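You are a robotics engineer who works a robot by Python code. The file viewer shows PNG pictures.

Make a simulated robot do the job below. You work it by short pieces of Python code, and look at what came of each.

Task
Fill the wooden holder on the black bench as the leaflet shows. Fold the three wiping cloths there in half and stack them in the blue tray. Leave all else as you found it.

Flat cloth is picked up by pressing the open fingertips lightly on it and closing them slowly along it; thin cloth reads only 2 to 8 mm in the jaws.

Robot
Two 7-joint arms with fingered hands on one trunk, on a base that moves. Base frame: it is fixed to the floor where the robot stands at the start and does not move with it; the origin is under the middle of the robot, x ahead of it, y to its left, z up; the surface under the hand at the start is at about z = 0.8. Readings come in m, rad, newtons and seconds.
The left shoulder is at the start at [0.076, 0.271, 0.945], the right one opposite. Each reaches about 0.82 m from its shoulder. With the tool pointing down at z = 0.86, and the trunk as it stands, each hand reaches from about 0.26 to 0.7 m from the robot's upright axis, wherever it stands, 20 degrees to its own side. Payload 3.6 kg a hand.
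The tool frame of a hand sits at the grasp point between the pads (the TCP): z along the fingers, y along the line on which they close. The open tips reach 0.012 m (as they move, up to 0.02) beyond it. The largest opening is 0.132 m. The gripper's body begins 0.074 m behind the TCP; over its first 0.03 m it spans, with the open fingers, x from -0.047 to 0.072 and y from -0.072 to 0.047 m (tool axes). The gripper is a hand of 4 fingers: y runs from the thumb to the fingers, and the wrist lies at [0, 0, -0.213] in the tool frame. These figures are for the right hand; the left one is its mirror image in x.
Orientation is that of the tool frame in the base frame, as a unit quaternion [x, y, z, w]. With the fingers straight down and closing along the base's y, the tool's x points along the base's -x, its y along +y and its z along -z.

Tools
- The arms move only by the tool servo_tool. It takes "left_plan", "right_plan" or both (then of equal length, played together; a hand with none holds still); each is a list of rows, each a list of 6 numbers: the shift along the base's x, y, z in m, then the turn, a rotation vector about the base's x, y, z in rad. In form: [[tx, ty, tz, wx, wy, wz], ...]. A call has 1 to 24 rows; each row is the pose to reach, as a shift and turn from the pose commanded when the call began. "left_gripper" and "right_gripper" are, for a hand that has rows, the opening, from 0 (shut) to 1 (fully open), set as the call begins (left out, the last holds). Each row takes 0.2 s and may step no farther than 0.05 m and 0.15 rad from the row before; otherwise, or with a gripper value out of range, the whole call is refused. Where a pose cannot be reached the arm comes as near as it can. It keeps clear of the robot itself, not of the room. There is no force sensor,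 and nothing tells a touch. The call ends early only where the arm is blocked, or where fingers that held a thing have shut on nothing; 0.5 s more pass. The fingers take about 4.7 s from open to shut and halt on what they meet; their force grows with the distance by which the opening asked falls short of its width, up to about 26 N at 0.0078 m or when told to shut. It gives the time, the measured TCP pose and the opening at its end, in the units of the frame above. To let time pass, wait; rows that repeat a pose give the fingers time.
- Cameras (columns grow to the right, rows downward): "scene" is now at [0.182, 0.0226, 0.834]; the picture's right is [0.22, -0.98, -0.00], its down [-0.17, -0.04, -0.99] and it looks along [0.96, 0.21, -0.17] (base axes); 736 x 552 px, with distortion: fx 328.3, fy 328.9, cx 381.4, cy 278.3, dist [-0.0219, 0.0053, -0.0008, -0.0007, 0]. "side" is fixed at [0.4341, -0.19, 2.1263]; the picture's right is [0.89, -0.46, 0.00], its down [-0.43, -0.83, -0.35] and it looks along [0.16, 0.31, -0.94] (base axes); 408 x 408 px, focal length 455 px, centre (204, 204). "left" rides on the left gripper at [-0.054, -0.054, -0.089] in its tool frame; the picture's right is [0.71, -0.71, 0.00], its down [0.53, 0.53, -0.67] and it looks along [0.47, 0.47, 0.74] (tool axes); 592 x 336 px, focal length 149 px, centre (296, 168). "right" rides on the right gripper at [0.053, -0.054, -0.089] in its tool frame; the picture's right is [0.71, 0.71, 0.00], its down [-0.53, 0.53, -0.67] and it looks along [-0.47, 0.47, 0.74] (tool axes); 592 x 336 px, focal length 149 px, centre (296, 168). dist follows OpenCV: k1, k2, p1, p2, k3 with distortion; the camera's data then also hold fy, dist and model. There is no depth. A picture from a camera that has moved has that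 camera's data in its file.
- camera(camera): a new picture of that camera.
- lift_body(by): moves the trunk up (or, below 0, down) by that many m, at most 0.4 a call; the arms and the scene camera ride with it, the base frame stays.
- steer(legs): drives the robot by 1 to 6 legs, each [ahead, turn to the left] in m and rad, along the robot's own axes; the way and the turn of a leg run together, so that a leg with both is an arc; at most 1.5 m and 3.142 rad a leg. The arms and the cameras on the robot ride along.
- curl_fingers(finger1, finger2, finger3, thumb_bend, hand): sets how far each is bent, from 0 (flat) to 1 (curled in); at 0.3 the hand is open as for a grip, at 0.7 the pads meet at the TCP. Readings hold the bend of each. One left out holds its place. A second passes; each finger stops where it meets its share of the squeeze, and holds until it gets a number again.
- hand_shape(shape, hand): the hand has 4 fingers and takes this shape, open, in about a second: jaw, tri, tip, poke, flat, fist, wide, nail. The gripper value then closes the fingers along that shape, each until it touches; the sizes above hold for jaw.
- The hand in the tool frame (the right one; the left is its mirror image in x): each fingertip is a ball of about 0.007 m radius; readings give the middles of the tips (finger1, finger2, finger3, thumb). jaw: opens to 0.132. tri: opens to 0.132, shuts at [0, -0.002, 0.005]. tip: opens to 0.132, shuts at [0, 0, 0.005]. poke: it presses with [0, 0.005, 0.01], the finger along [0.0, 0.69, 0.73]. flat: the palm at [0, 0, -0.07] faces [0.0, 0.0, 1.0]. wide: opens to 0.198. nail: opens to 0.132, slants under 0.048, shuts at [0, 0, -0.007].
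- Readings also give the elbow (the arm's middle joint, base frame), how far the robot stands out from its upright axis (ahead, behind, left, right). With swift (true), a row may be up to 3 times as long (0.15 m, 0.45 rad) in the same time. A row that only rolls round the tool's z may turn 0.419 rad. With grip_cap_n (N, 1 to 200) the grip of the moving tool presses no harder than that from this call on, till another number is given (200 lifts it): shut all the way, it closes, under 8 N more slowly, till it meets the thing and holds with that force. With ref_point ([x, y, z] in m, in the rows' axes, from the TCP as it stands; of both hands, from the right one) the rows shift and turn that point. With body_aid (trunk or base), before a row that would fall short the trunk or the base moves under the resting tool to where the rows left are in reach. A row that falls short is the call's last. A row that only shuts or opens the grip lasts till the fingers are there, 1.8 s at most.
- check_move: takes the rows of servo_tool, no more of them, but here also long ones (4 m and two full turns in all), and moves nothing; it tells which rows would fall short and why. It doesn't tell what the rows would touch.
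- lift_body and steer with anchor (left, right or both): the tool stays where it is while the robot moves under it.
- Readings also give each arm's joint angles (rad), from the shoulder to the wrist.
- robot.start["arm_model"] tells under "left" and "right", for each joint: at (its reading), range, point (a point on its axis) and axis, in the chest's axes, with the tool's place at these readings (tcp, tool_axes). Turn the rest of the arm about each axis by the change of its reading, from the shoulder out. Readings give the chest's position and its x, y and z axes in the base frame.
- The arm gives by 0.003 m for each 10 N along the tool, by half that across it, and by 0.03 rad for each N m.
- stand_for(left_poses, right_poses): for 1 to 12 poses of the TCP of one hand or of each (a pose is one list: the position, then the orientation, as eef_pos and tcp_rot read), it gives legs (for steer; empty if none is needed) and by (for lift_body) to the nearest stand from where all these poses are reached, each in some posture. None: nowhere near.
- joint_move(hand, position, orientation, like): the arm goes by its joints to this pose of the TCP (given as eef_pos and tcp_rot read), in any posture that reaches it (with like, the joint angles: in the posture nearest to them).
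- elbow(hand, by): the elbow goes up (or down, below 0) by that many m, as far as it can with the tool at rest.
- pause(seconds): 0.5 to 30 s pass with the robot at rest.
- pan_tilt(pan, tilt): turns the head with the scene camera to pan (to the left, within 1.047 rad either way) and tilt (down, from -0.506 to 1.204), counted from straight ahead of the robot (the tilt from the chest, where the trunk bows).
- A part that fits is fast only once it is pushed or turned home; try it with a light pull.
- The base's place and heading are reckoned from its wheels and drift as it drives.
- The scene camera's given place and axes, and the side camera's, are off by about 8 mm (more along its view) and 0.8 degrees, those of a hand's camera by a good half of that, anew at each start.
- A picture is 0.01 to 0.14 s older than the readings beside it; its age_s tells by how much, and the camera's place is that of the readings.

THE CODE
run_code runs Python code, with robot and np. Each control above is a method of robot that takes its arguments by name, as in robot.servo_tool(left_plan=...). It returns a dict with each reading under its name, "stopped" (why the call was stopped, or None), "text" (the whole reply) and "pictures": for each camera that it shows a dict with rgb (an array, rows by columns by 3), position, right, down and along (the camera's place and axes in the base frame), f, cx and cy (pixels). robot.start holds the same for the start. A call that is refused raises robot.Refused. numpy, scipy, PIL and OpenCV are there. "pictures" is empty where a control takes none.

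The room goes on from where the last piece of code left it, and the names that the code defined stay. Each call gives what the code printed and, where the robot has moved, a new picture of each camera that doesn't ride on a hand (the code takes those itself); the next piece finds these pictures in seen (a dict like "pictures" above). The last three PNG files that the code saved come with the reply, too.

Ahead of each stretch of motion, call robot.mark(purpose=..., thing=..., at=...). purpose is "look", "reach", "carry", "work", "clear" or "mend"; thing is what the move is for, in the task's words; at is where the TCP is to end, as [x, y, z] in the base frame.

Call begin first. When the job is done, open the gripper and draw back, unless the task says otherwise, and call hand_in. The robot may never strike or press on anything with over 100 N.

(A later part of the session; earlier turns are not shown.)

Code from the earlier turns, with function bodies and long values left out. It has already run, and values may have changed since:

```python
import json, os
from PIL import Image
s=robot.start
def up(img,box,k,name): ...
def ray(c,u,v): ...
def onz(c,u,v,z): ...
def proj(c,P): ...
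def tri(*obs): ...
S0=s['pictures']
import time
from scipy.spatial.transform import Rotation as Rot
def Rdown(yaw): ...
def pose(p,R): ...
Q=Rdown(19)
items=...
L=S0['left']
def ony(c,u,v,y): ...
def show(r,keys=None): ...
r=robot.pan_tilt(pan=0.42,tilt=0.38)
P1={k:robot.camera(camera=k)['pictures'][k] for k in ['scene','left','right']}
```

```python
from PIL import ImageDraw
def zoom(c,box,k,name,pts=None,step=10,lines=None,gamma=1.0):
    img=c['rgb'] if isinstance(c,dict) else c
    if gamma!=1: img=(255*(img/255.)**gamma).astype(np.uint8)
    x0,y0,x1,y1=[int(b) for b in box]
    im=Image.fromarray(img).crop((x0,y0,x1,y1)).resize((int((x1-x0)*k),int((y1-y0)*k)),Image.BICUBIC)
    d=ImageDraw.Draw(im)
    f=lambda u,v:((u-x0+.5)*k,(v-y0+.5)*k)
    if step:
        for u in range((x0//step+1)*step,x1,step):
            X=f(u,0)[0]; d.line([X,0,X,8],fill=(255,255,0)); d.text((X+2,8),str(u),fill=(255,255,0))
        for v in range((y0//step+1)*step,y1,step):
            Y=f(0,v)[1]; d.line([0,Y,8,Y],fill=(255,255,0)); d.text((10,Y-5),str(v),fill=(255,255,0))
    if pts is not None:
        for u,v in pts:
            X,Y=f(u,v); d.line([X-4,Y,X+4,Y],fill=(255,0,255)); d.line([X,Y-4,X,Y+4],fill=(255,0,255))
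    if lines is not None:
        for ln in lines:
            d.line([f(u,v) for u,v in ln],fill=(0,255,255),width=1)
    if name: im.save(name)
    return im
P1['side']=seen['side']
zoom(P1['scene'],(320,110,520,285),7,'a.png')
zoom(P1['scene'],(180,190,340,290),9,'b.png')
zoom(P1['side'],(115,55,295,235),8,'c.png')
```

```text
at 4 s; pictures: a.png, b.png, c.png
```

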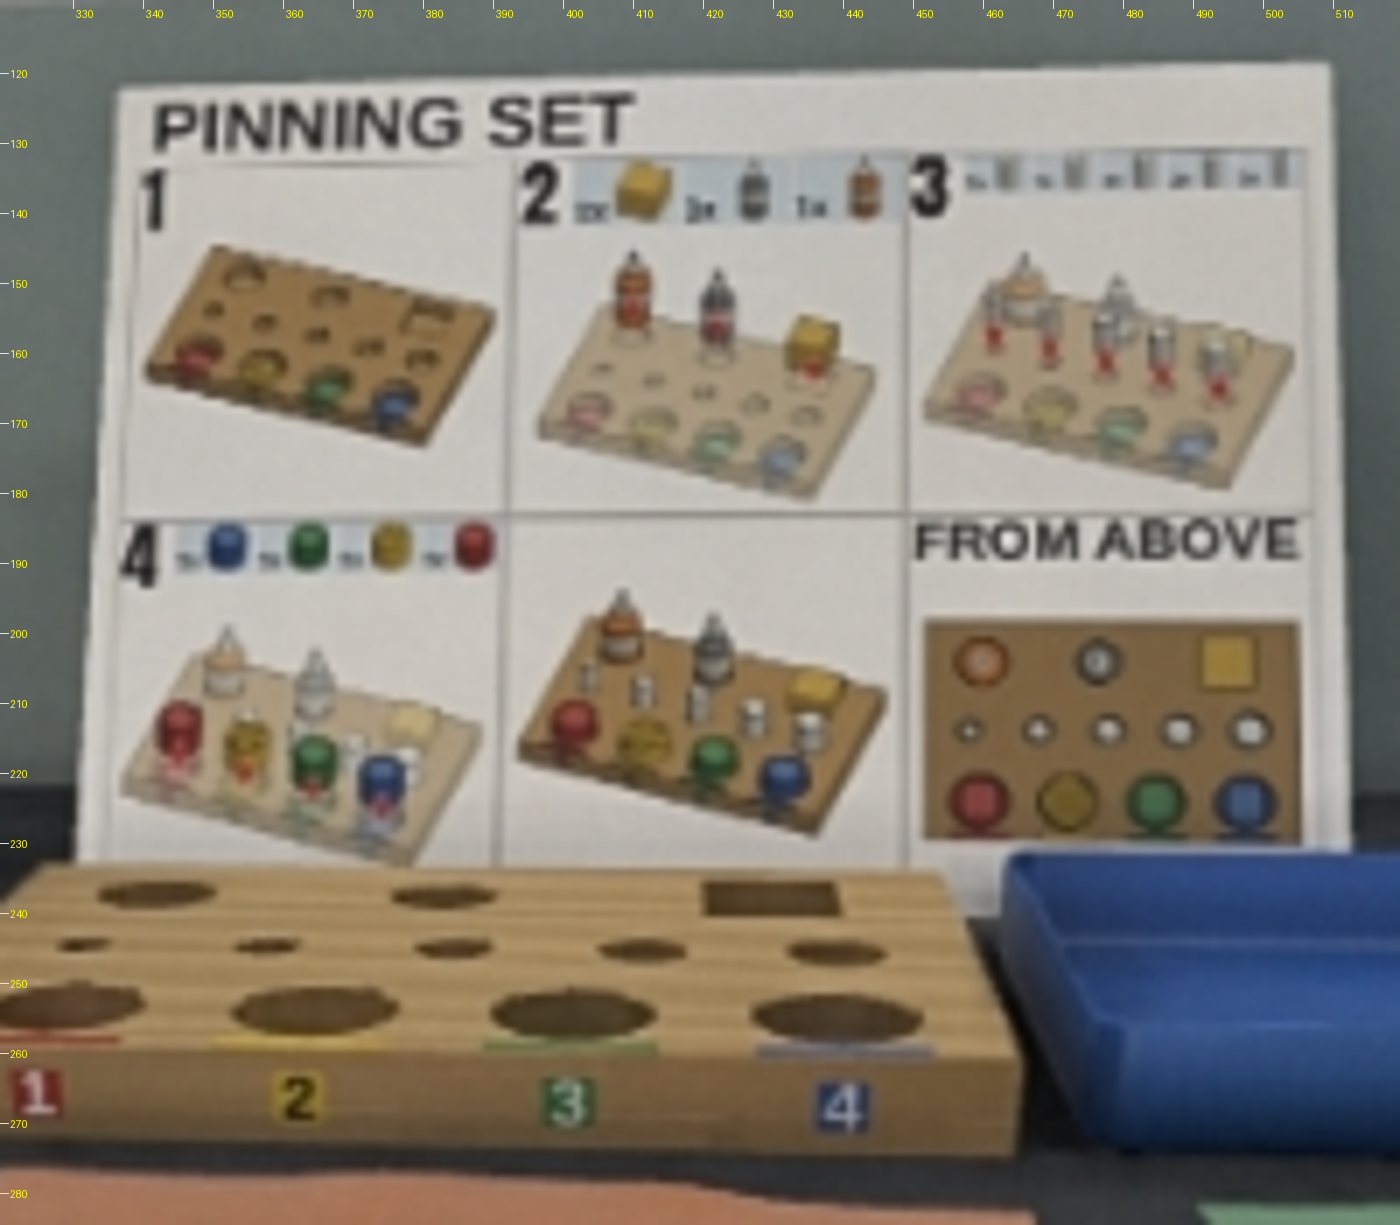

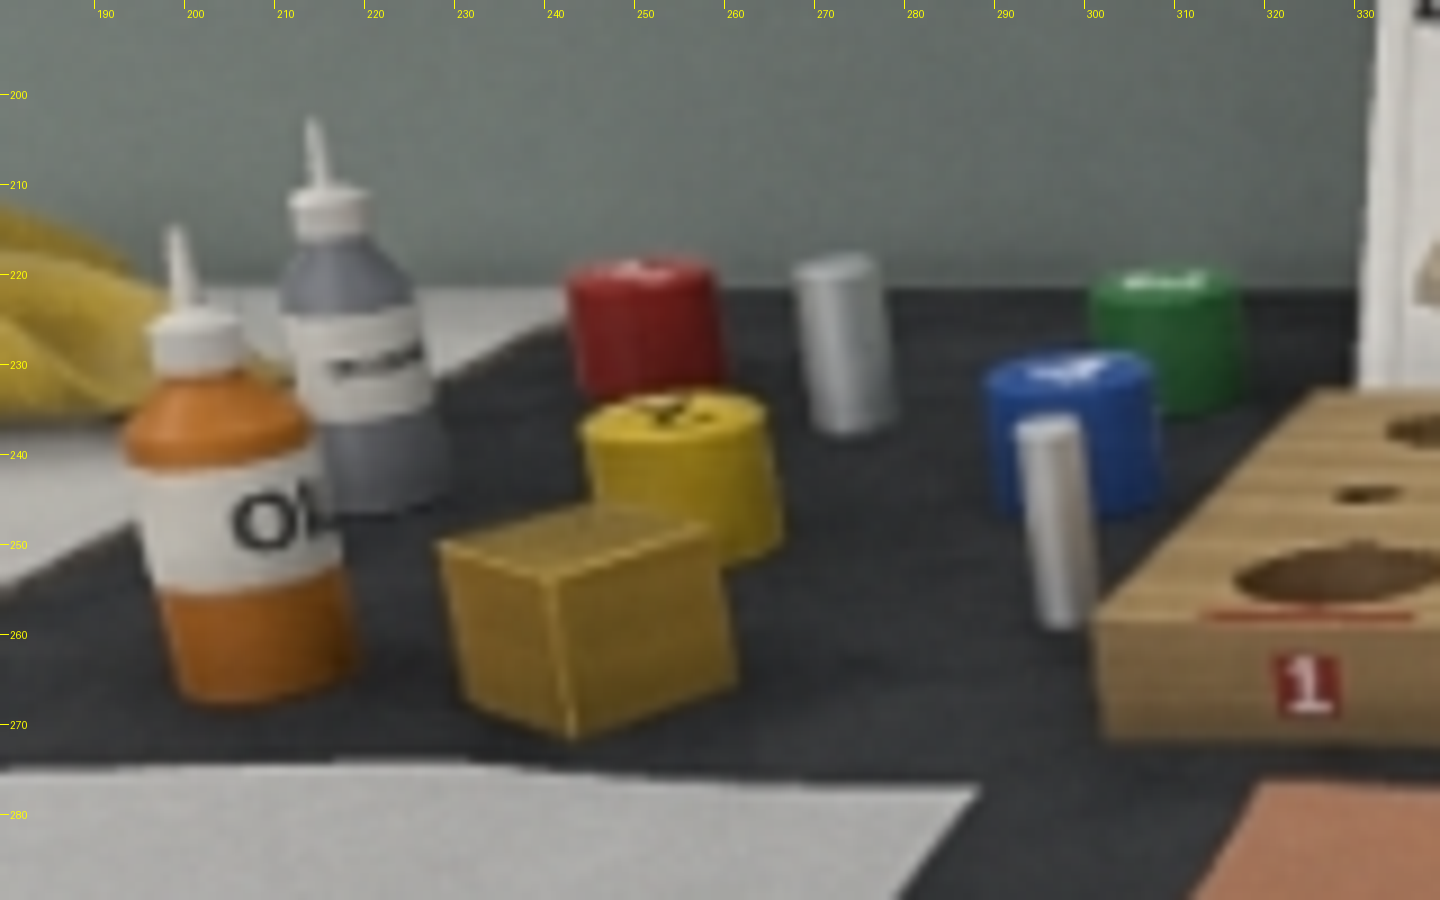

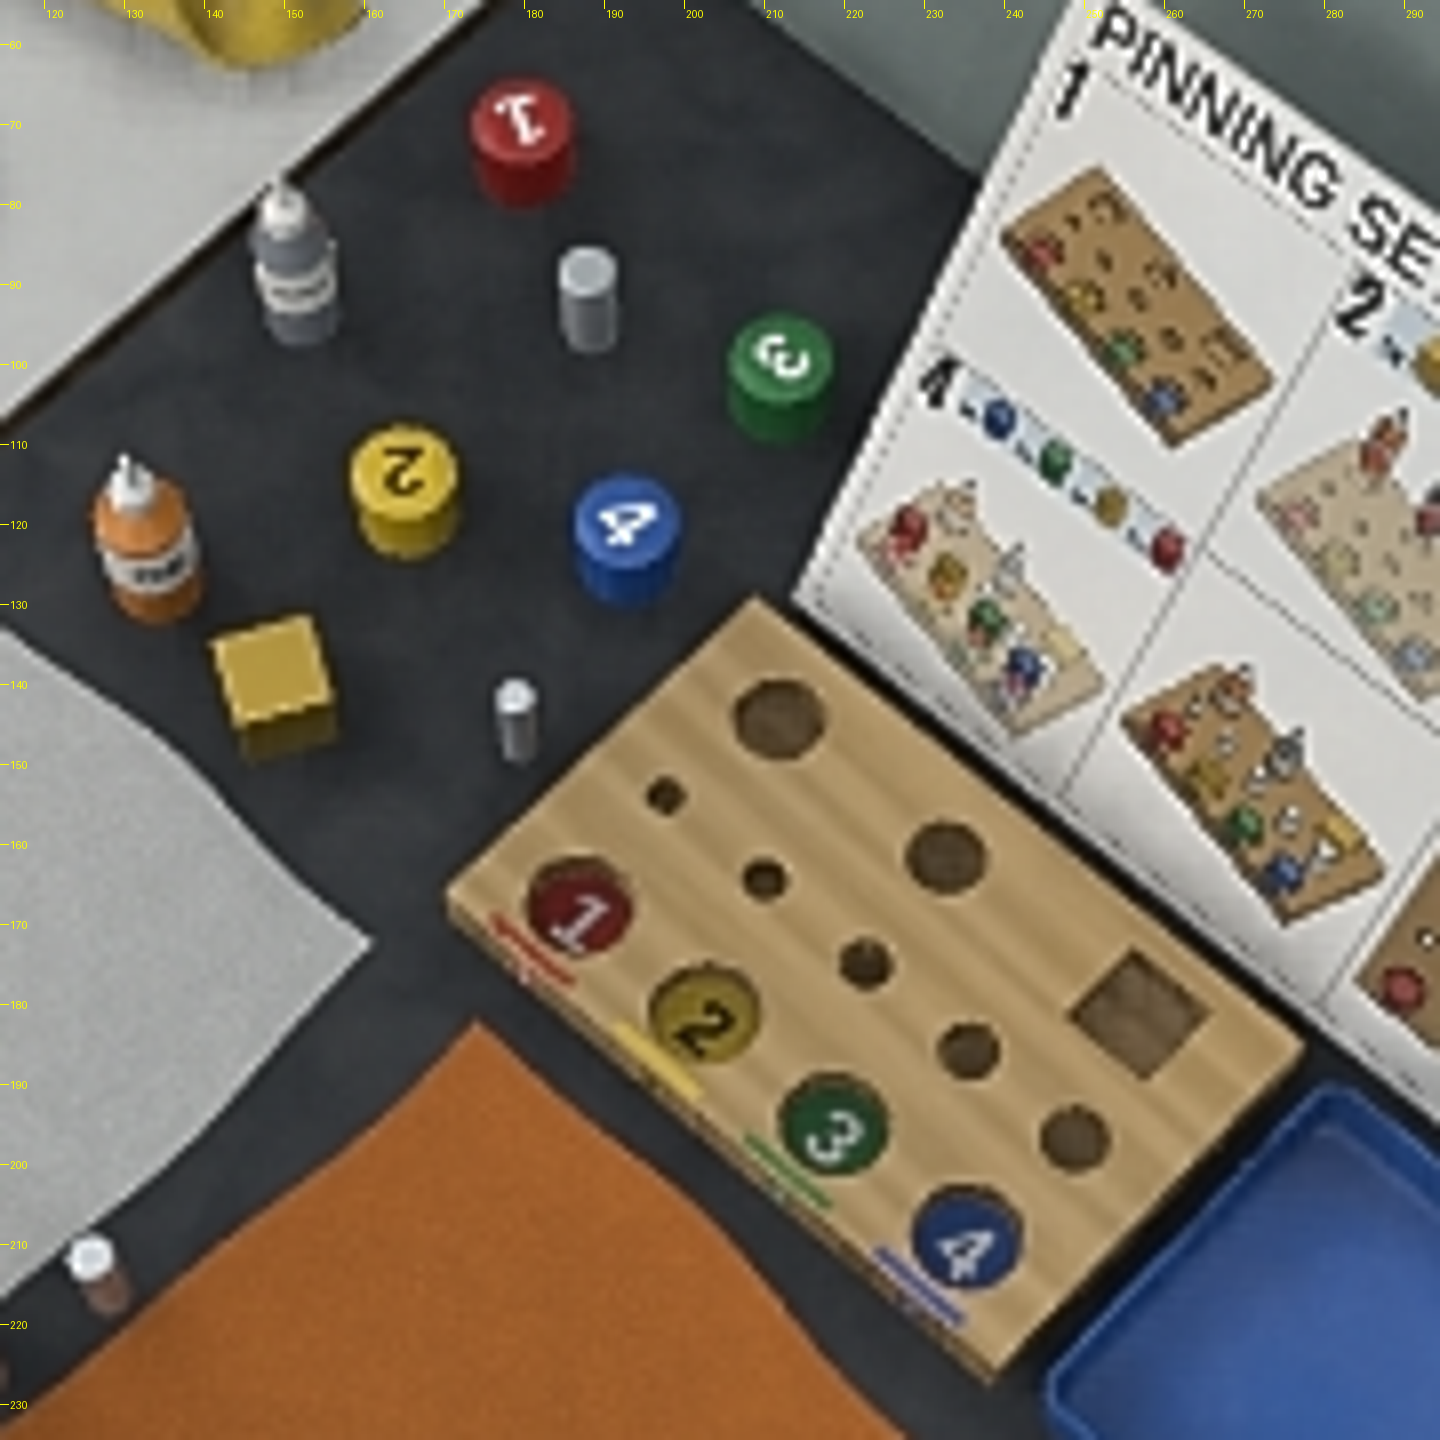

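```python
def montage(items,name,half=12,k=10,cols=6,gamma=1.0):
    W=2*half*k
    rows=(len(items)+cols-1)//cols
    M=Image.new('RGB',(cols*W,rows*W))
    for i,(lab,c,u,v) in enumerate(items):
        x0=int(round(u))-half;y0=int(round(v))-half
        im=zoom(c,(x0,y0,x0+2*half,y0+2*half),k,None,pts=[(u,v)],step=0,gamma=gamma)
        ImageDraw.Draw(im).text((3,3),f"{lab} {u:.1f},{v:.1f}",fill=(255,255,0))
        M.paste(im,((i%cols)*W,(i//cols)*W))
    M.save(name)
OB={}  # (picname, point) -> uv
PIC={'sc0':S0['scene'],'sc1':P1['scene'],'side':P1['side'],'l0':S0['left'],'l1':P1['left'],'r0':S0['right'],'r1':P1['right']}
def add(pic,x0,y0,k,**pts):
    for n,(X,Y) in pts.items(): OB[(pic,n)]=np.array([x0+X/k-.5,y0+Y/k-.5])
add('sc1',320,110,7,hBR=(942,873),hFR=(1023,1058),hFRb=(1018,1157),hBL=(45,863),lfL=(118,88),lfR=(1330,63),B1=(157,894),B2=(444,896),sBL=(701,881),sBR=(836,882),sFR=(843,917),sFL=(704,915),H1=(84,945),H2=(267,946),H3=(454,948),H4=(642,950),H5=(837,953),F2=(315,1010),F3=(573,1014),F4=(836,1018))
add('sc1',180,190,9,hFL=(1092,621),hFLb=(1103,741),F1=(1345,575),wBR=(980,787),oBL=(1258,780),kL=(440,543),kN=(552,577),kR=(712,530),kF=(603,503),red=(642,272),yel=(673,417),blue=(1071,372),gr=(1165,282),p1=(835,267),p2=(1048,428),oil=(176,228),grey=(313,120))
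add('side',115,55,8,hBL=(757,594),hFL=(446,890),hFR=(991,1372),hBR=(1306,1045),B1=(779,719),B2=(946,857),sBL=(1135,949),sBR=(1209,1012),sFR=(1144,1080),sFL=(1070,1015),H1=(665,795),H2=(765,879),H3=(866,963),H4=(969,1051),H5=(1075,1138),F1=(580,906),F2=(704,1013),F3=(834,1124),F4=(967,1237),wBR=(374,942),oBL=(477,1020),kL=(211,635),kN=(233,725),kR=(333,704),kF=(310,616),red=(522,123),yel=(404,472),blue=(627,522),gr=(780,359),p1=(587,269),p2=(516,697),p3=(91,1256),oil=(124,459),grey=(281,181))
add('side',40,20,3.5,cFR=(738,1272),cBR=(1265,637),cBL=(533,83),gFL=(501,998),gFR=(730,1217),gBR=(933,982),gBL=(707,785),oFL=(258,752),oBR=(666,759),wFL=(33,553),wFR=(222,728),wBL=(237,375),p4=(246,712),p5=(497,955),lfL=(740,106),lfR=(1162,415))
add('sc1',0,0,1,oFL=(245,367),oFR=(489.5,388),oBR=(468,283),gBL=(491,282),gFL=(546,386.5),gBR=(650,285),wFR=(207,370),wBL=(152,275),p3=(258,299),p4=(224,323),p5=(521,335))
add('l1',0,0,2.4,wFR=(753,138),wFL=(673,323),oFL=(768,94),cFL=(677,346),p3=(695,59),p4=(744,110),oil=(378,191),grey=(218,174),red=(114,78),yel=(298,66),cBL=(24,95))
add('l0',0,0,2.4,wFR=(780,172),wFL=(660,417),wBL=(392,333),oFL=(808,103),cFL=(667,440),p3=(685,40),p4=(774,131),oil=(117,278),kN=(239,165),kL=(138,93),kF=(156,32),kR=(260,118))
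add('r1',0,0,2.4,cFR=(440,22),gFR=(471,72),gFL=(687,189),gBL=(629,343),gBR=(464,281),oFR=(725,205),oFL=(868,292),oBL=(770,401),oBR=(652,349),wBR=(797,410),p5=(695,222),hFR=(640,372),hFL=(784,422),hBL=(742,474),hBR=(613,434),lfL=(706,615),lfR=(485,580))
add('r0',0,0,2.4,gFR=(313,66),gFL=(672,240),gBL=(598,429),oFR=(731,261),oBL=(788,488),oBR=(630,435),p5=(684,296),hFR=(612,470),hFL=(800,519),hBL=(747,563),hBR=(587,529))
it=[(p+':'+n,PIC[p],*OB[(p,n)]) for (p,n) in OB if (p=='side' and n in 'cFR cBR cBL gFL gFR gBR gBL oFL oBR wFL wFR wBL p4 p5 lfL lfR'.split()) or (p=='sc1' and n in 'oFL oFR oBR gBL gFL gBR wFR wBL p3 p4 p5'.split())]
montage(it,'a.png')
montage([(p+':'+n,PIC[p],*OB[(p,n)]) for (p,n) in OB if p in('l0','l1')],'b.png')
montage([(p+':'+n,PIC[p],*OB[(p,n)]) for (p,n) in OB if p in('r0','r1')],'c.png')
```

```text
at 4 s; pictures: a.png, b.png, c.png
```

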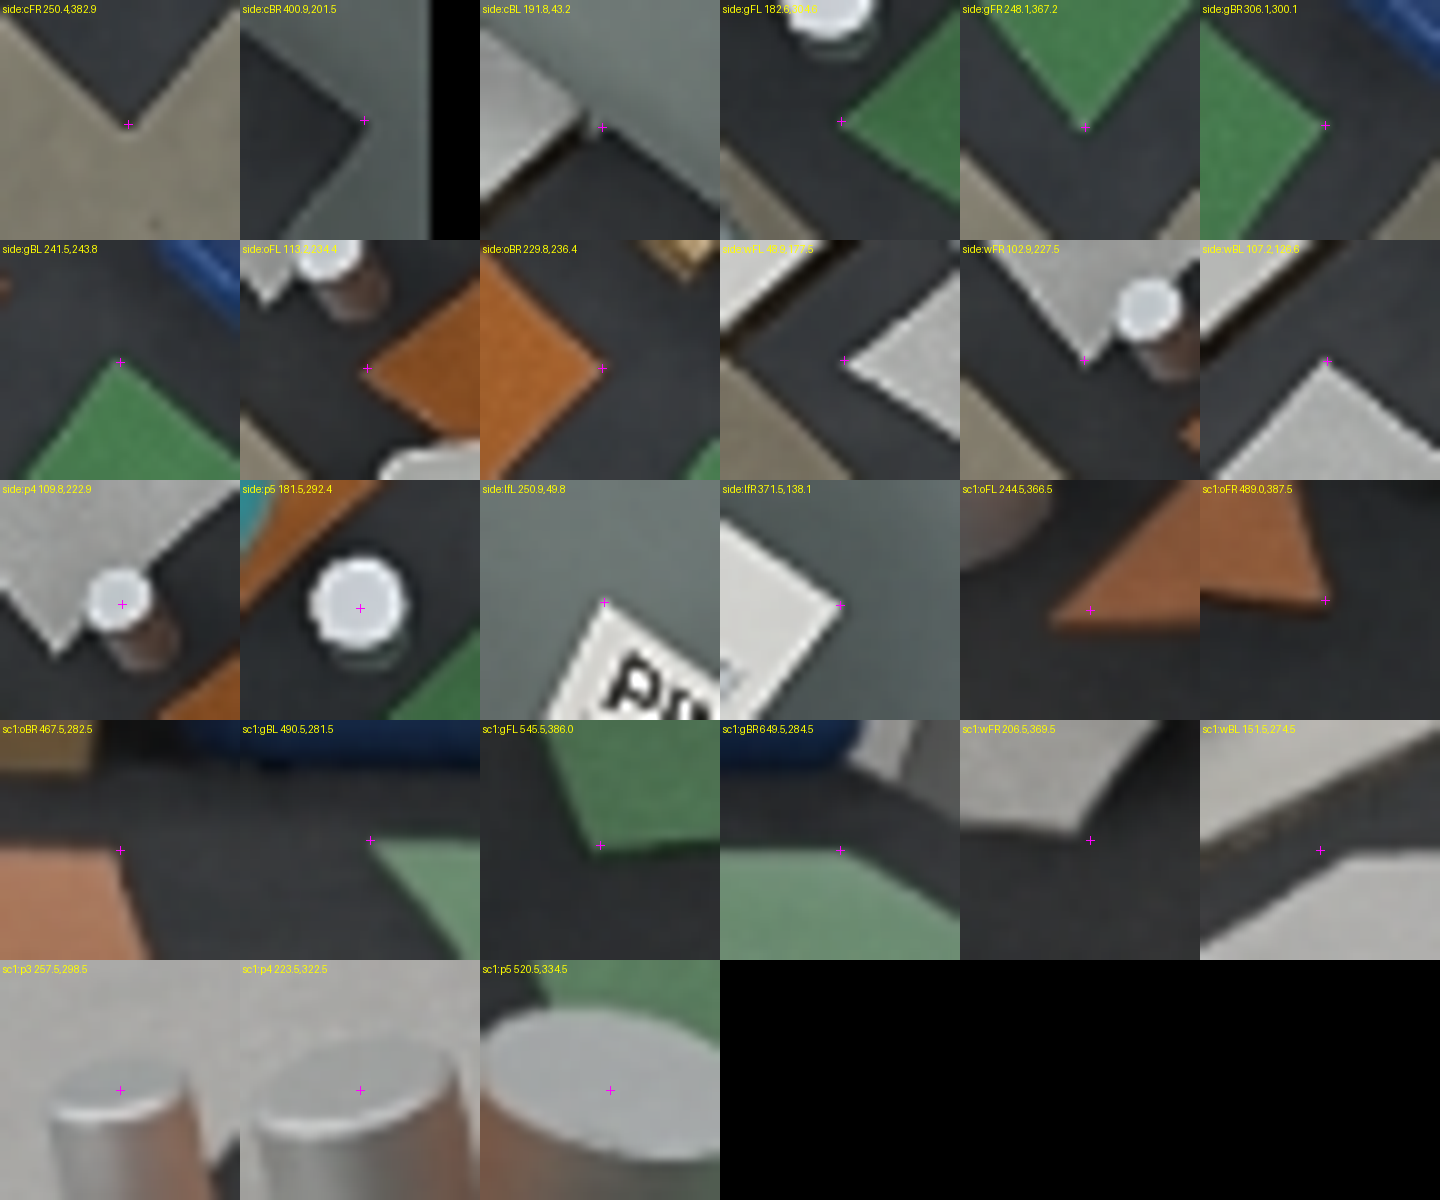

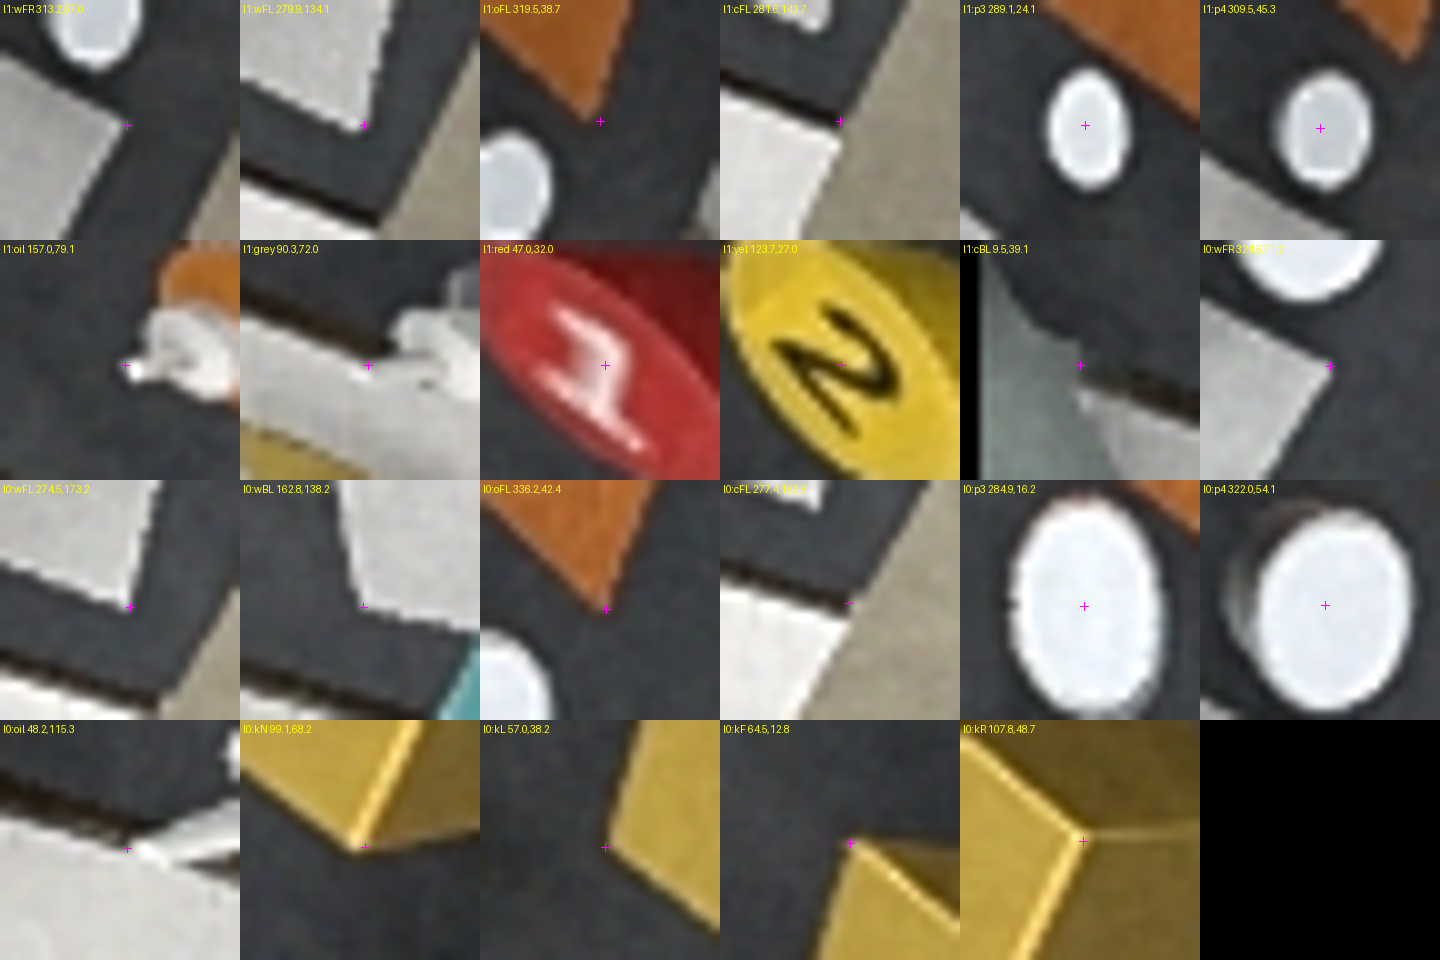

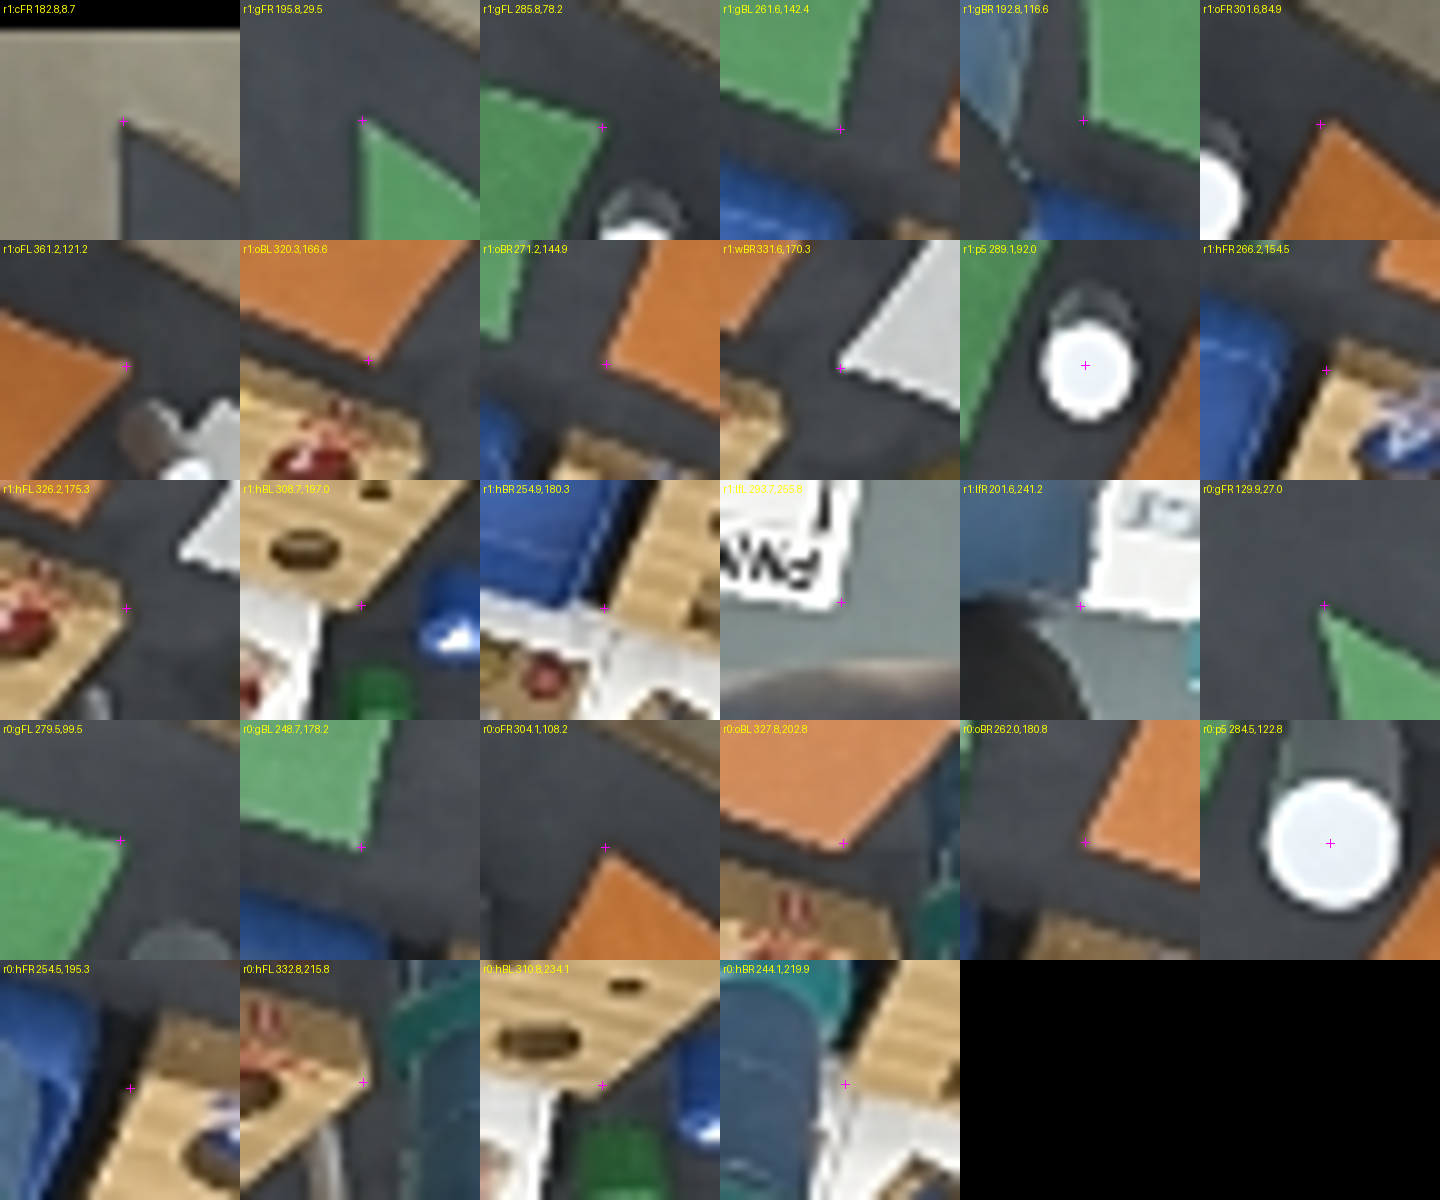

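```python
def fix(pic,**d):
    for n,(a,b) in d.items(): OB[(pic,n)]=OB[(pic,n)]+np.array([a,b])/10
fix('side',cFR=(3,8),cBR=(8,5),gFL=(-3,2),gFR=(-2,4),gBL=(-3,-5),oFL=(-7,2),wFL=(-2,3),wFR=(2,7),p4=(-3,-6),p5=(-1,-5),gBR=(1,0))
fix('sc1',oFL=(-44,12),oFR=(5,4),oBR=(-7,0),gBL=(-3,0),gFL=(-6,8),gBR=(3,0),wFR=(-12,-7),wBL=(27,6),p3=(-2,-2),p4=(-4,-3),p5=(10,-7))
fix('l1',wFR=(-5,-2),wFL=(0,10),oFL=(-8,4),p3=(3,4),p4=(7,2),oil=(8,5),grey=(-3,6),cFL=(3,-2),red=(-8,6),yel=(-4,2))
fix('l0',wFR=(4,0),wFL=(-2,2),oFL=(-2,4),p3=(3,-1),p4=(10,4),oil=(7,2),kN=(-8,5),cFL=(6,-3))
a={n:OB.pop(('l0',n)) for n in ['kN','kL','kF','kR']}
OB[('l0','kL')]=a['kN'];OB[('l0','kF')]=a['kL'];OB[('l0','kR')]=a['kF'];OB[('l0','kN')]=a['kR']
fix('r1',gFR=(0,-3),gBL=(-2,3),gBR=(6,1),oFR=(6,-5),oBL=(3,4),wBR=(-3,0),p5=(2,4),hFR=(2,-4),hBL=(-3,5),lfL=(-3,10),oFL=(5,2))
fix('r0',gFL=(4,2),gBL=(0,4),oFR=(4,-3),oBL=(-3,9),oBR=(0,3),p5=(3,0),hFR=(2,-8),hFL=(8,0),hBL=(-8,12))
for k in [('l1','cBL'),('r0','hBR')]: OB.pop(k)
add('sc0',0,160,4,oil=(290,70),grey=(407,105),p4=(229,164),p3=(492,177),p1=(708,216),p2=(800,205),oFL=(312,406),hFL=(810,253),wBR=(740,325))
add('sc0',230,110,6,lfL=(147,77),lfR=(1157,93),hFR=(951,668))
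from scipy.optimize import least_squares
CAM={'sc':0,'si':1,'l':2,'r':3}
def camid(p): return 'sc' if p.startswith('sc') else 'si' if p.startswith('si') else p[0]
def corr(c,e):
    R=np.stack([c['right'],c['down'],c['along']],1)
    U,_,Vt=np.linalg.svd(R);R=U@Vt
    R2=R@Rot.from_rotvec(e[3:]).as_matrix()
    d=dict(c); d['position']=np.array(c['position'])+R@e[:3]; d['right'],d['down'],d['along']=R2.T
    return d
names=sorted({n for p,n in OB if sum(1 for q,m in OB if m==n)>=2 or n[0] in 'c' })
X0={}
for n in names:
    o=[(PIC[p],*OB[(p,m)]) for p,m in OB if m==n]
    X0[n]=tri(*o)[0] if len(o)>1 else onz(*o[0],0.8)
cloth=[n for n in names if n[0] in 'wog' and n[1] in 'FB']; bench=[n for n in names if n[0]=='c']+['hFRb','hFLb']
top=[n for n in names if n in('hBL','hBR','hFL','hFR') or n[0] in 'BHFs']
def res(x):
    E=x[:24].reshape(4,6); z0,zh=x[24:26]; X=dict(zip(names,x[26:].reshape(-1,3)))
    C={p:corr(c,E[CAM[camid(p)]]) for p,c in PIC.items()}
    r=[]
    for (p,n),uv in OB.items():
        if n in X: r+=list((proj(C[p],X[n])[0]-uv)/0.4)
    for i,sc in enumerate([1,1,.55,.55]):
        r+=list(E[i,:3]/(np.array([.005,.005,.008])*sc))+list(E[i,3:]/(np.radians(.55)*sc+ (0.002 if i>1 else 0)))
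    r+=[(X[n][2]-z0-.002)/.001 for n in cloth]+[(X[n][2]-z0)/.0005 for n in bench if n in X]+[(X[n][2]-zh)/.0003 for n in top]
    return np.array(r)
x0=np.r_[np.zeros(24),.8,.83,np.concatenate([X0[n] for n in names])]
sol=least_squares(res,x0,loss='soft_l1',x_scale=0.01)
E=sol.x[:24].reshape(4,6);X=dict(zip(names,sol.x[26:].reshape(-1,3)))
print(E[:,:3]*1000,np.degrees(E[:,3:]),sol.x[24:26],np.sqrt(np.mean(sol.fun**2)))
for n in names: print(n,X[n])
C={p:corr(c,E[CAM[camid(p)]]) for p,c in PIC.items()}
for (p,n),uv in OB.items():
    if n in X:
        e=proj(C[p],X[n])[0]-uv
        if np.linalg.norm(e)>0.9: print(p,n,e)
```

```text
[[ 5.736   4.7334  7.4176]
 [-1.9204  0.4385 -0.8692]
 [-2.7347 -3.3372  1.8711]
 [ 4.9724  4.5478  8.8112]] [[-0.3981 -0.8194  0.6319]
 [ 0.0184 -0.0296  0.1726]
 [-0.0636  0.4069  0.2402]
 [ 0.2136 -0.2684 -0.217 ]] [0.7992 0.8255] 0.7089022916096298
B1 [0.7734 0.4106 0.8255]
B2 [0.8031 0.3258 0.8255]
F1 [0.6655 0.3739 0.8255]
F2 [0.6876 0.3107 0.8255]
F3 [0.7101 0.2466 0.8255]
F4 [0.7327 0.1826 0.8255]
H1 [0.7174 0.4015 0.8255]
H2 [0.7353 0.3508 0.8255]
H3 [0.7533 0.3001 0.8255]
H4 [0.7708 0.2494 0.8255]
H5 [0.7891 0.1981 0.8255]
blue [0.7589 0.5153 0.8335]
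cBL [0.908  0.8159 0.7992]
cBR [ 1.2093 -0.0305  0.7992]
cFL [0.2351 0.5792 0.7992]
cFR [ 0.5301 -0.2684  0.7991]
gBL [0.7011 0.0862 0.8013]
gBR [ 0.7836 -0.1488  0.8015]
gFL [0.4618 0.0043 0.801 ]
gFR [ 0.5439 -0.2304  0.8011]
gr [0.8504 0.5538 0.8344]
grey [0.6905 0.685  0.8979]
hBL [0.7921 0.4647 0.8255]
hBR [0.8869 0.1906 0.8255]
hFL [0.6218 0.4044 0.8256]
hFR [0.7168 0.1315 0.8255]
kF [0.6253 0.5371 0.8341]
kL [0.5854 0.5425 0.8357]
kN [0.5782 0.5045 0.8356]
kR [0.6173 0.4982 0.8348]
lfL [0.9513 0.5163 1.0649]
lfR [1.0913 0.1209 1.0648]
oBL [0.6117 0.3601 0.8016]
oBR [0.6812 0.1207 0.8017]
oFL [0.3684 0.2908 0.801 ]
oFR [0.4385 0.0516 0.8019]
oil [0.5823 0.5963 0.8981]
p1 [0.7961 0.6234 0.8453]
p2 [0.68   0.4585 0.8456]
p3 [0.4346 0.3225 0.8453]
p4 [0.3774 0.3143 0.8452]
p5 [0.4743 0.0319 0.8449]
red [0.8083 0.7087 0.8342]
sBL [0.849  0.2577 0.8255]
sBR [0.8617 0.2189 0.8256]
sFL [0.8126 0.2447 0.8255]
sFR [0.8248 0.2063 0.8255]
wBL [0.5018 0.6428 0.8013]
wBR [0.5902 0.4099 0.8007]
wFL [0.265  0.5575 0.8011]
wFR [0.3519 0.3233 0.8012]
yel [0.6894 0.5794 0.8333]
sc1 kN [-1.0329 -0.0103]
side kL [0.0759 0.9155]
r1 hFL [-0.2271  1.2209]
r1 hBR [0.0705 1.3423]
r1 lfR [-2.0321 -0.4982]
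r0 hFR [ 2.1841 -0.6767]
at 4 s; pictures: none, as the robot has not moved
```

```python
TH=np.radians(19.35); Vv=np.array([np.cos(TH),np.sin(TH),0]); Uu=np.array([-np.sin(TH),np.cos(TH),0])
vu=lambda p:np.array([np.dot(p,Vv),np.dot(p,Uu),p[2]])
for n in names: print(n,vu(X[n]),end=' | ')
print()
t=time.time()
cur=r
def rowto(cur,hand,p,R):
    p0=np.array(cur[hand+'_eef_pos']);R0=Rot.from_quat(cur[hand+'_tcp_rot'])
    return [float(a) for a in np.r_[np.array(p)-p0,(R*R0.inv()).as_rotvec()]]
for p in ([.5,.3,.835],[.63,.27,.835],[.25,.1,.835],[.2,.3,.835]):
    q=robot.check_move(left_plan=[rowto(cur,'left',p,Rdown(0))]); print(p,{k:v for k,v in q.items() if k!='pictures'},time.time()-t)
```

```text
B1 [0.8658 0.1311 0.8255] | B2 [0.8657 0.0413 0.8255] | F1 [0.7518 0.1322 0.8255] | F2 [0.7517 0.0654 0.8255] | F3 [ 0.7517 -0.0026  0.8255] | F4 [ 0.7519 -0.0705  0.8255] | H1 [0.8099 0.1411 0.8255] | H2 [0.81   0.0874 0.8255] | H3 [0.8102 0.0336 0.8255] | H4 [ 0.8099 -0.0201  0.8255] | H5 [ 0.8102 -0.0745  0.8255] | blue [0.8868 0.2347 0.8335] | cBL [1.1271 0.4689 0.7992] | cBR [ 1.1309 -0.4294  0.7992] | cFL [0.4137 0.4686 0.7992] | cFR [ 0.4113 -0.4289  0.7991] | gBL [ 0.6901 -0.151   0.8013] | gBR [ 0.6901 -0.4     0.8015] | gFL [ 0.4372 -0.1489  0.801 ] | gFR [ 0.4368 -0.3976  0.8011] | gr [0.9859 0.2407 0.8344] | grey [0.8785 0.4175 0.8979] | hBL [0.9014 0.176  0.8255] | hBR [ 0.9    -0.114   0.8255] | hFL [0.7207 0.1755 0.8256] | hFR [ 0.7199 -0.1134  0.8255] | kF [0.768  0.2995 0.8341] | kL [0.7321 0.3179 0.8357] | kN [0.7127 0.2845 0.8356] | kR [0.7475 0.2655 0.8348] | lfL [1.0686 0.1719 1.0649] | lfR [ 1.0697 -0.2475  1.0648] | oBL [0.6965 0.1371 0.8016] | oBR [ 0.6827 -0.1118  0.8017] | oFL [0.4439 0.1523 0.801 ] | oFR [ 0.4309 -0.0966  0.8019] | oil [0.747  0.3697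 0.8981] | p1 [0.9577 0.3244 0.8453] | p2 [0.7935 0.2073 0.8456] | p3 [0.5169 0.1602 0.8453] | p4 [0.4602 0.1715 0.8452] | p5 [ 0.4581 -0.1271  0.8449] | red [0.9975 0.4009 0.8342] | sBL [ 0.8864 -0.0382  0.8255] | sBR [ 0.8856 -0.079   0.8256] | sFL [ 0.8478 -0.0383  0.8255] | sFR [ 0.8466 -0.0786  0.8255] | wBL [0.6865 0.4403 0.8013] | wBR [0.6927 0.1912 0.8007] | wFL [0.4348 0.4382 0.8011] | wFR [0.4391 0.1885 0.8012] | yel [0.8425 0.3182 0.8333] | 
[0.5, 0.3, 0.835] {'stopped': None, 'text': 'every row is in reach\nleft fingertips at the last pose, as now bent (base frame): [[0.572, 0.3, 0.832], [0.499, 0.373, 0.832], [0.426, 0.3, 0.831], [0.5, 0.227, 0.831]]', 'every row is in reach': '', 'left fingertips at the last pose, as now bent (base frame)': [[0.572, 0.3, 0.832], [0.499, 0.373, 0.832], [0.426, 0.3, 0.831], [0.5, 0.227, 0.831]]} 0.06512141227722168
[0.63, 0.27, 0.835] {'stopped': None, 'text': 'every row is in reach\nleft fingertips at the last pose, as now bent (base frame): [[0.702, 0.27, 0.832], [0.629, 0.343, 0.832], [0.556, 0.27, 0.831], [0.63, 0.197, 0.831]]', 'every row is in reach': '', 'left fingertips at the last pose, as now bent (base frame)': [[0.702, 0.27, 0.832], [0.629, 0.343, 0.832], [0.556, 0.27, 0.831], [0.63, 0.197, 0.831]]} 0.13553094863891602
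[0.25, 0.1, 0.835] {'stopped': None, 'text': 'every row is in reach\nleft fingertips at the last pose, as now bent (base frame): [[0.322, 0.1, 0.832], [0.249, 0.173, 0.832], [0.176, 0.1, 0.831], [0.25, 0.027, 0.831]]', 'every row is in reach': '', 'left fingertips at the last pose, as now bent (base frame)': [[0.322, 0.1, 0.832], [0.249, 0.173, 0.832], [0.176, 0.1, 0.831], [0.25, 0.027, 0.831]]} 0.20011353492736816
[0.2, 0.3, 0.835] {'stopped': None, 'text': 'left hand would fall short: row 1 (row 1: joint 4 at its end (1 is at the shoulder); short by 0.175 m and 0.0 rad; the last pose is in reach with the trunk moved by 0.1 m; with body_aid the robot looks for a place from which the rows are in reach)\nleft fingertips at the last pose, as now bent (base frame): [[0.272, 0.3, 0.832], [0.199, 0.373, 0.832], [0.126, 0.3, 0.831], [0.2, 0.227, 0.831]]', 'left hand would fall short': 'row 1 (row 1: joint 4 at its end (1 is at the shoulder); short by 0.175 m and 0.0 rad; the last pose is in reach with the trunk moved by 0.1 m; with body_aid the robot looks for a place from which the rows are in reach)', 'left fingertips at the last pose, as now bent (base frame)': [[0.272, 0.3, 0.832], [0.199, 0.373, 0.832], [0.126, 0.3, 0.831], [0.2, 0.227, 0.831]]} 0.384796142578125
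at 4 s; pictures: scene, side
```

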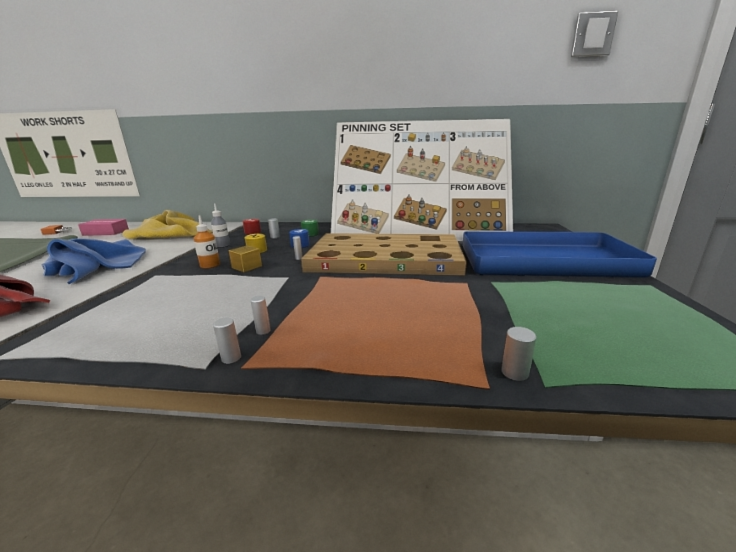

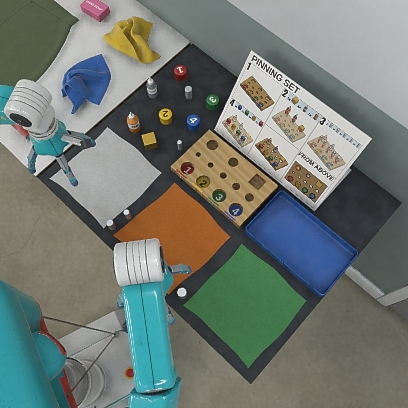

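```python
t=time.time()
xs=np.arange(0.66,-0.07,-0.04); ys=np.arange(0.84,-0.34,-0.04)
grid={}
print('      '+''.join(f'{int(round(y*100)):4d}' for y in ys))
for x in xs:
    line=f'{x:5.2f} '
    for y in ys:
        d=np.hypot(x-.038,y-.271)
        if d>0.63: line+='    '; continue
        if 0.34<d<0.53 and x>0.3: line+='   o'; continue
        q=robot.check_move(left_plan=[rowto(cur,'left',[.42,.3,.9],Rdown(0)),rowto(cur,'left',[x,y,.838],Rdown(0))])
        grid[(round(x,2),round(y,2))]=q['text']
        line+='   O' if q['text'].startswith('every') else ('   p' if 'posture' in q['text'] else '   .')
    print(line)
print(time.time()-t)
for k in [(0.22,0.08),(0.22,0.2),(0.26,0.28),(0.18,0.0),(0.62,0.08),(0.26,-0.2)]: print(k,grid.get(k,'').split('\n')[0])
```

```text
84  80  76  72  68  64  60  56  52  48  44  40  36  32  28  24  20  16  12   8   4   0  -4  -8 -12 -16 -20 -24 -28 -32
 0.66                                                    .   .   .   .   .                                                    
 0.62                                        .   O   O   O   O   O   O   O   O   O   .   .                                    
 0.58                                O   O   O   O   O   O   O   O   O   O   O   O   O   O   O   p                            
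 0.54                        .   O   O   O   O   o   o   o   o   o   o   o   o   o   O   O   O   O   p                        
 0.50                    .   O   O   O   o   o   o   o   o   o   o   o   o   o   o   o   o   O   O   O   p                    
 0.46                .   O   O   O   o   o   o   o   o   o   o   o   o   o   o   o   o   o   o   o   O   .   p                
 0.42            .   O   O   O   o   o   o   o   o   o   o   o   o   o   o   o   o   o   o   o   o   o   O   p   p            
 0.38        p   O   O   O   o   o   o   o   o   o   o   o   o   o   o   o   o   o   o   o   o   o   o   o   p   p   p        
 0.34        O   O   O   o   o   o   o   o   o   o   O   O   O   O   O   O   O   O   o   o   o   o   o   o   o   p   p   p    
 0.30    p   O   O   O   O   O   O   O   O   O   O   O   O   O   O   O   O   O   O   O   O   O   O   O   O   p   p   p   p    
 0.26    O   O   O   O   O   O   O   O   O   O   O   O   O   p   p   .   O   O   O   O   O   O   O   O   O   p   p   p   p    
 0.22    O   O   O   O   O   O   O   O   O   O   O   p   .   .   .   .   .   .   O   O   O   O   O   O   p   p   p   p   p   p
 0.18    O   O   O   O   O   O   O   O   O   O   p   .   .   .   .   .   .   .   .   .   .   .   .   O   p   p   p   p   p   p
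 0.14    O   O   O   O   O   O   O   O   O   p   .   .   .   .   .   .   .   .   .   .   .   p   .   .   p   p   p   p   p   p
 0.10    O   O   O   O   O   O   O   O   O   .   .   .   .   .   .   .   .   .   .   .   p   p   p   p   p   p   p   p   p   p
 0.06    O   O   O   O   O   O   O   O   p   .   .   .   .   .   .   .   .   .   .   p   p   p   p   p   p   p   p   p   p   p
 0.02    O   O   O   O   O   O   O   p   p   .   .   .   .   .   .   .   .   .   p   p   p   p   p   p   p   p   p   p   p   p
-0.02    O   O   O   O   O   O   p   p   p   .   .   .   .   .   .   .   .   .   p   p   p   p   p   p   p   p   p   p   p   p
-0.06    O   O   O   O   O   O   p   p   p   p   .   .   .   .   .   .   .   .   p   p   p   p   p   p   p   p   p   p   p   p
103.68823862075806
(0.22, 0.08) every row is in reach
(0.22, 0.2) left hand would fall short: row 2 (row 2: joint 4, 6 at its end (1 is at the shoulder); short by 0.059 m and 0.0 rad; the last pose is in reach with the trunk moved by 0.1 m; with body_aid the robot looks for a place from which the rows are in reach)
(0.26, 0.28) left hand would fall short: row 2 (row 2: joint 4 at its end (1 is at the shoulder); short by 0.026 m and 0.0 rad; another posture of the arm reaches the last pose; with body_aid the robot looks for a place from which the rows are in reach)
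(0.18, 0.0) left hand would fall short: row 2 (row 2: the arm would meet the robot's body; short by 0.044 m and 0.0 rad; the last pose is in reach with the trunk moved by 0.1 m; with body_aid the robot looks for a place from which the rows are in reach)
(0.62, 0.08) left hand would fall short: row 2 (row 2: the arm is stretched; short by 0.006 m and 0.0 rad; the last pose is in reach with the trunk moved by -0.05 m; with body_aid the robot looks for a place from which the rows are in reach)
(0.26, -0.2) left hand would fall short: row 2 (row 2: the arm would meet the robot's body; short by 0.069 m and 0.0 rad; no clear posture reaches the last pose from here; it does with the tool turned by [-0.524, 0.0, 0.0] rad about the base axes; with body_aid the robot looks for a place from which the rows are in reach)
at 4 s; pictures: scene, side
```

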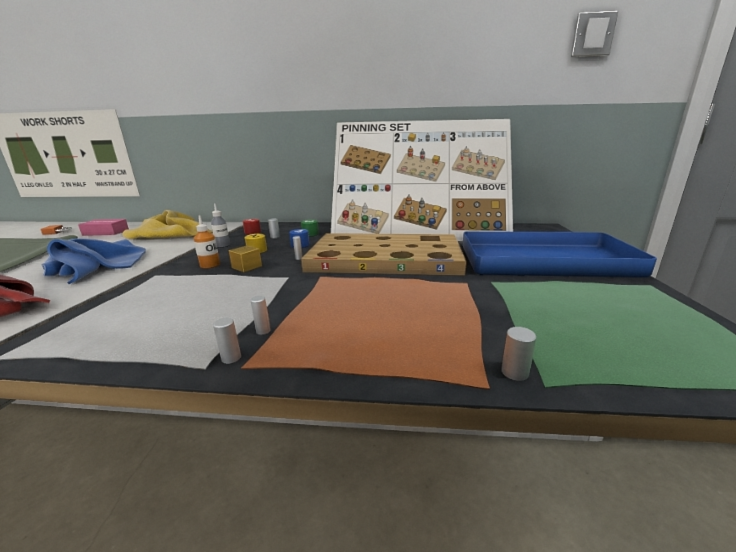

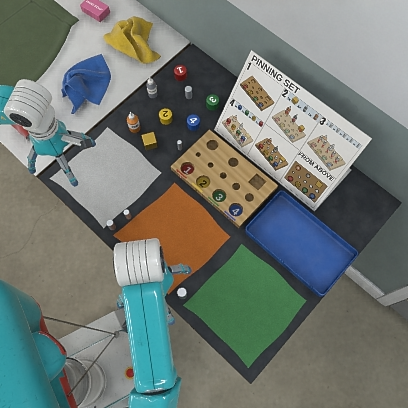

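```python
for v in (1.0,1.1,1.2,1.35):
    p=v*Vv+0.3*Uu+[0,0,.84]
    q=robot.stand_for(left_poses=[pose(p,Rdown(0))])
    lg=q.get('legs')
    if lg is not None:
        h=0;xy=np.zeros(3)
        for a,b in lg: xy+=a*np.array([np.cos(h),np.sin(h),0]);h+=b
        print(v,q['text'].replace('\n',' '),vu(xy),np.degrees(h-TH))
    else: print(v,q['text'])
def plane(c,a,b):
    o,d1=ray(c,*a);_,d2=ray(c,*b);n=np.cross(d1,d2);n/=np.linalg.norm(n);return n,n@o
def line2(pl,z):
    A=np.array([p[0] for p in pl]+[[0,0,1]]);b=np.array([p[1] for p in pl]+[z]);return np.linalg.lstsq(A,b,rcond=None)[0]
print('anchor',tri((C['l1'],850/2.4,88/2.4),(C['r1'],822/2.4,67/2.4),(C['side'],119,333)))
w1=[plane(C['l1'],(850/2.4,88/2.4),(1045/2.4,215/2.4)),plane(C['r1'],(822/2.4,67/2.4),(1110/2.4,3/2.4)),plane(C['side'],(119,333),(47,318))]
w2=[plane(C['l1'],(850/2.4,88/2.4),(1200/2.4,3/2.4)),plane(C['r1'],(822/2.4,67/2.4),(853/2.4,0))]
for z in (.5,.75,.8,.9): print(z,line2(w1,z),line2(w2,z))
zoom(C['side'],(0,270,150,408),8,'a.png')
```

```text
1.0 legs: [[0.0, 0.785], [0.3182, 0.0], [0.0, -1.309]] by: 0.0 [0.2869 0.1376 0.    ] -49.37298846485513
1.1 legs: [[0.0, 0.927], [0.375, 0.0], [0.0, -1.974]] by: 0.0 [0.3118 0.2084 0.    ] -79.33868115019719
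1.2 legs: None
by: None
1.35 legs: None
by: None
anchor (array([0.1884, 0.1097, 0.2329]), [0.0028, 0.0082, 0.0106])
0.5 [0.1504 0.1294 0.5   ] [0.163  0.0478 0.5   ]
0.75 [0.1163 0.1463 0.75  ] [ 0.1397 -0.0139  0.75  ]
0.8 [0.1095 0.1497 0.7999] [ 0.1351 -0.0263  0.8   ]
0.9 [0.0959 0.1564 0.8999] [ 0.1258 -0.051   0.9   ]
at 4 s; pictures: scene, side, a.png
```

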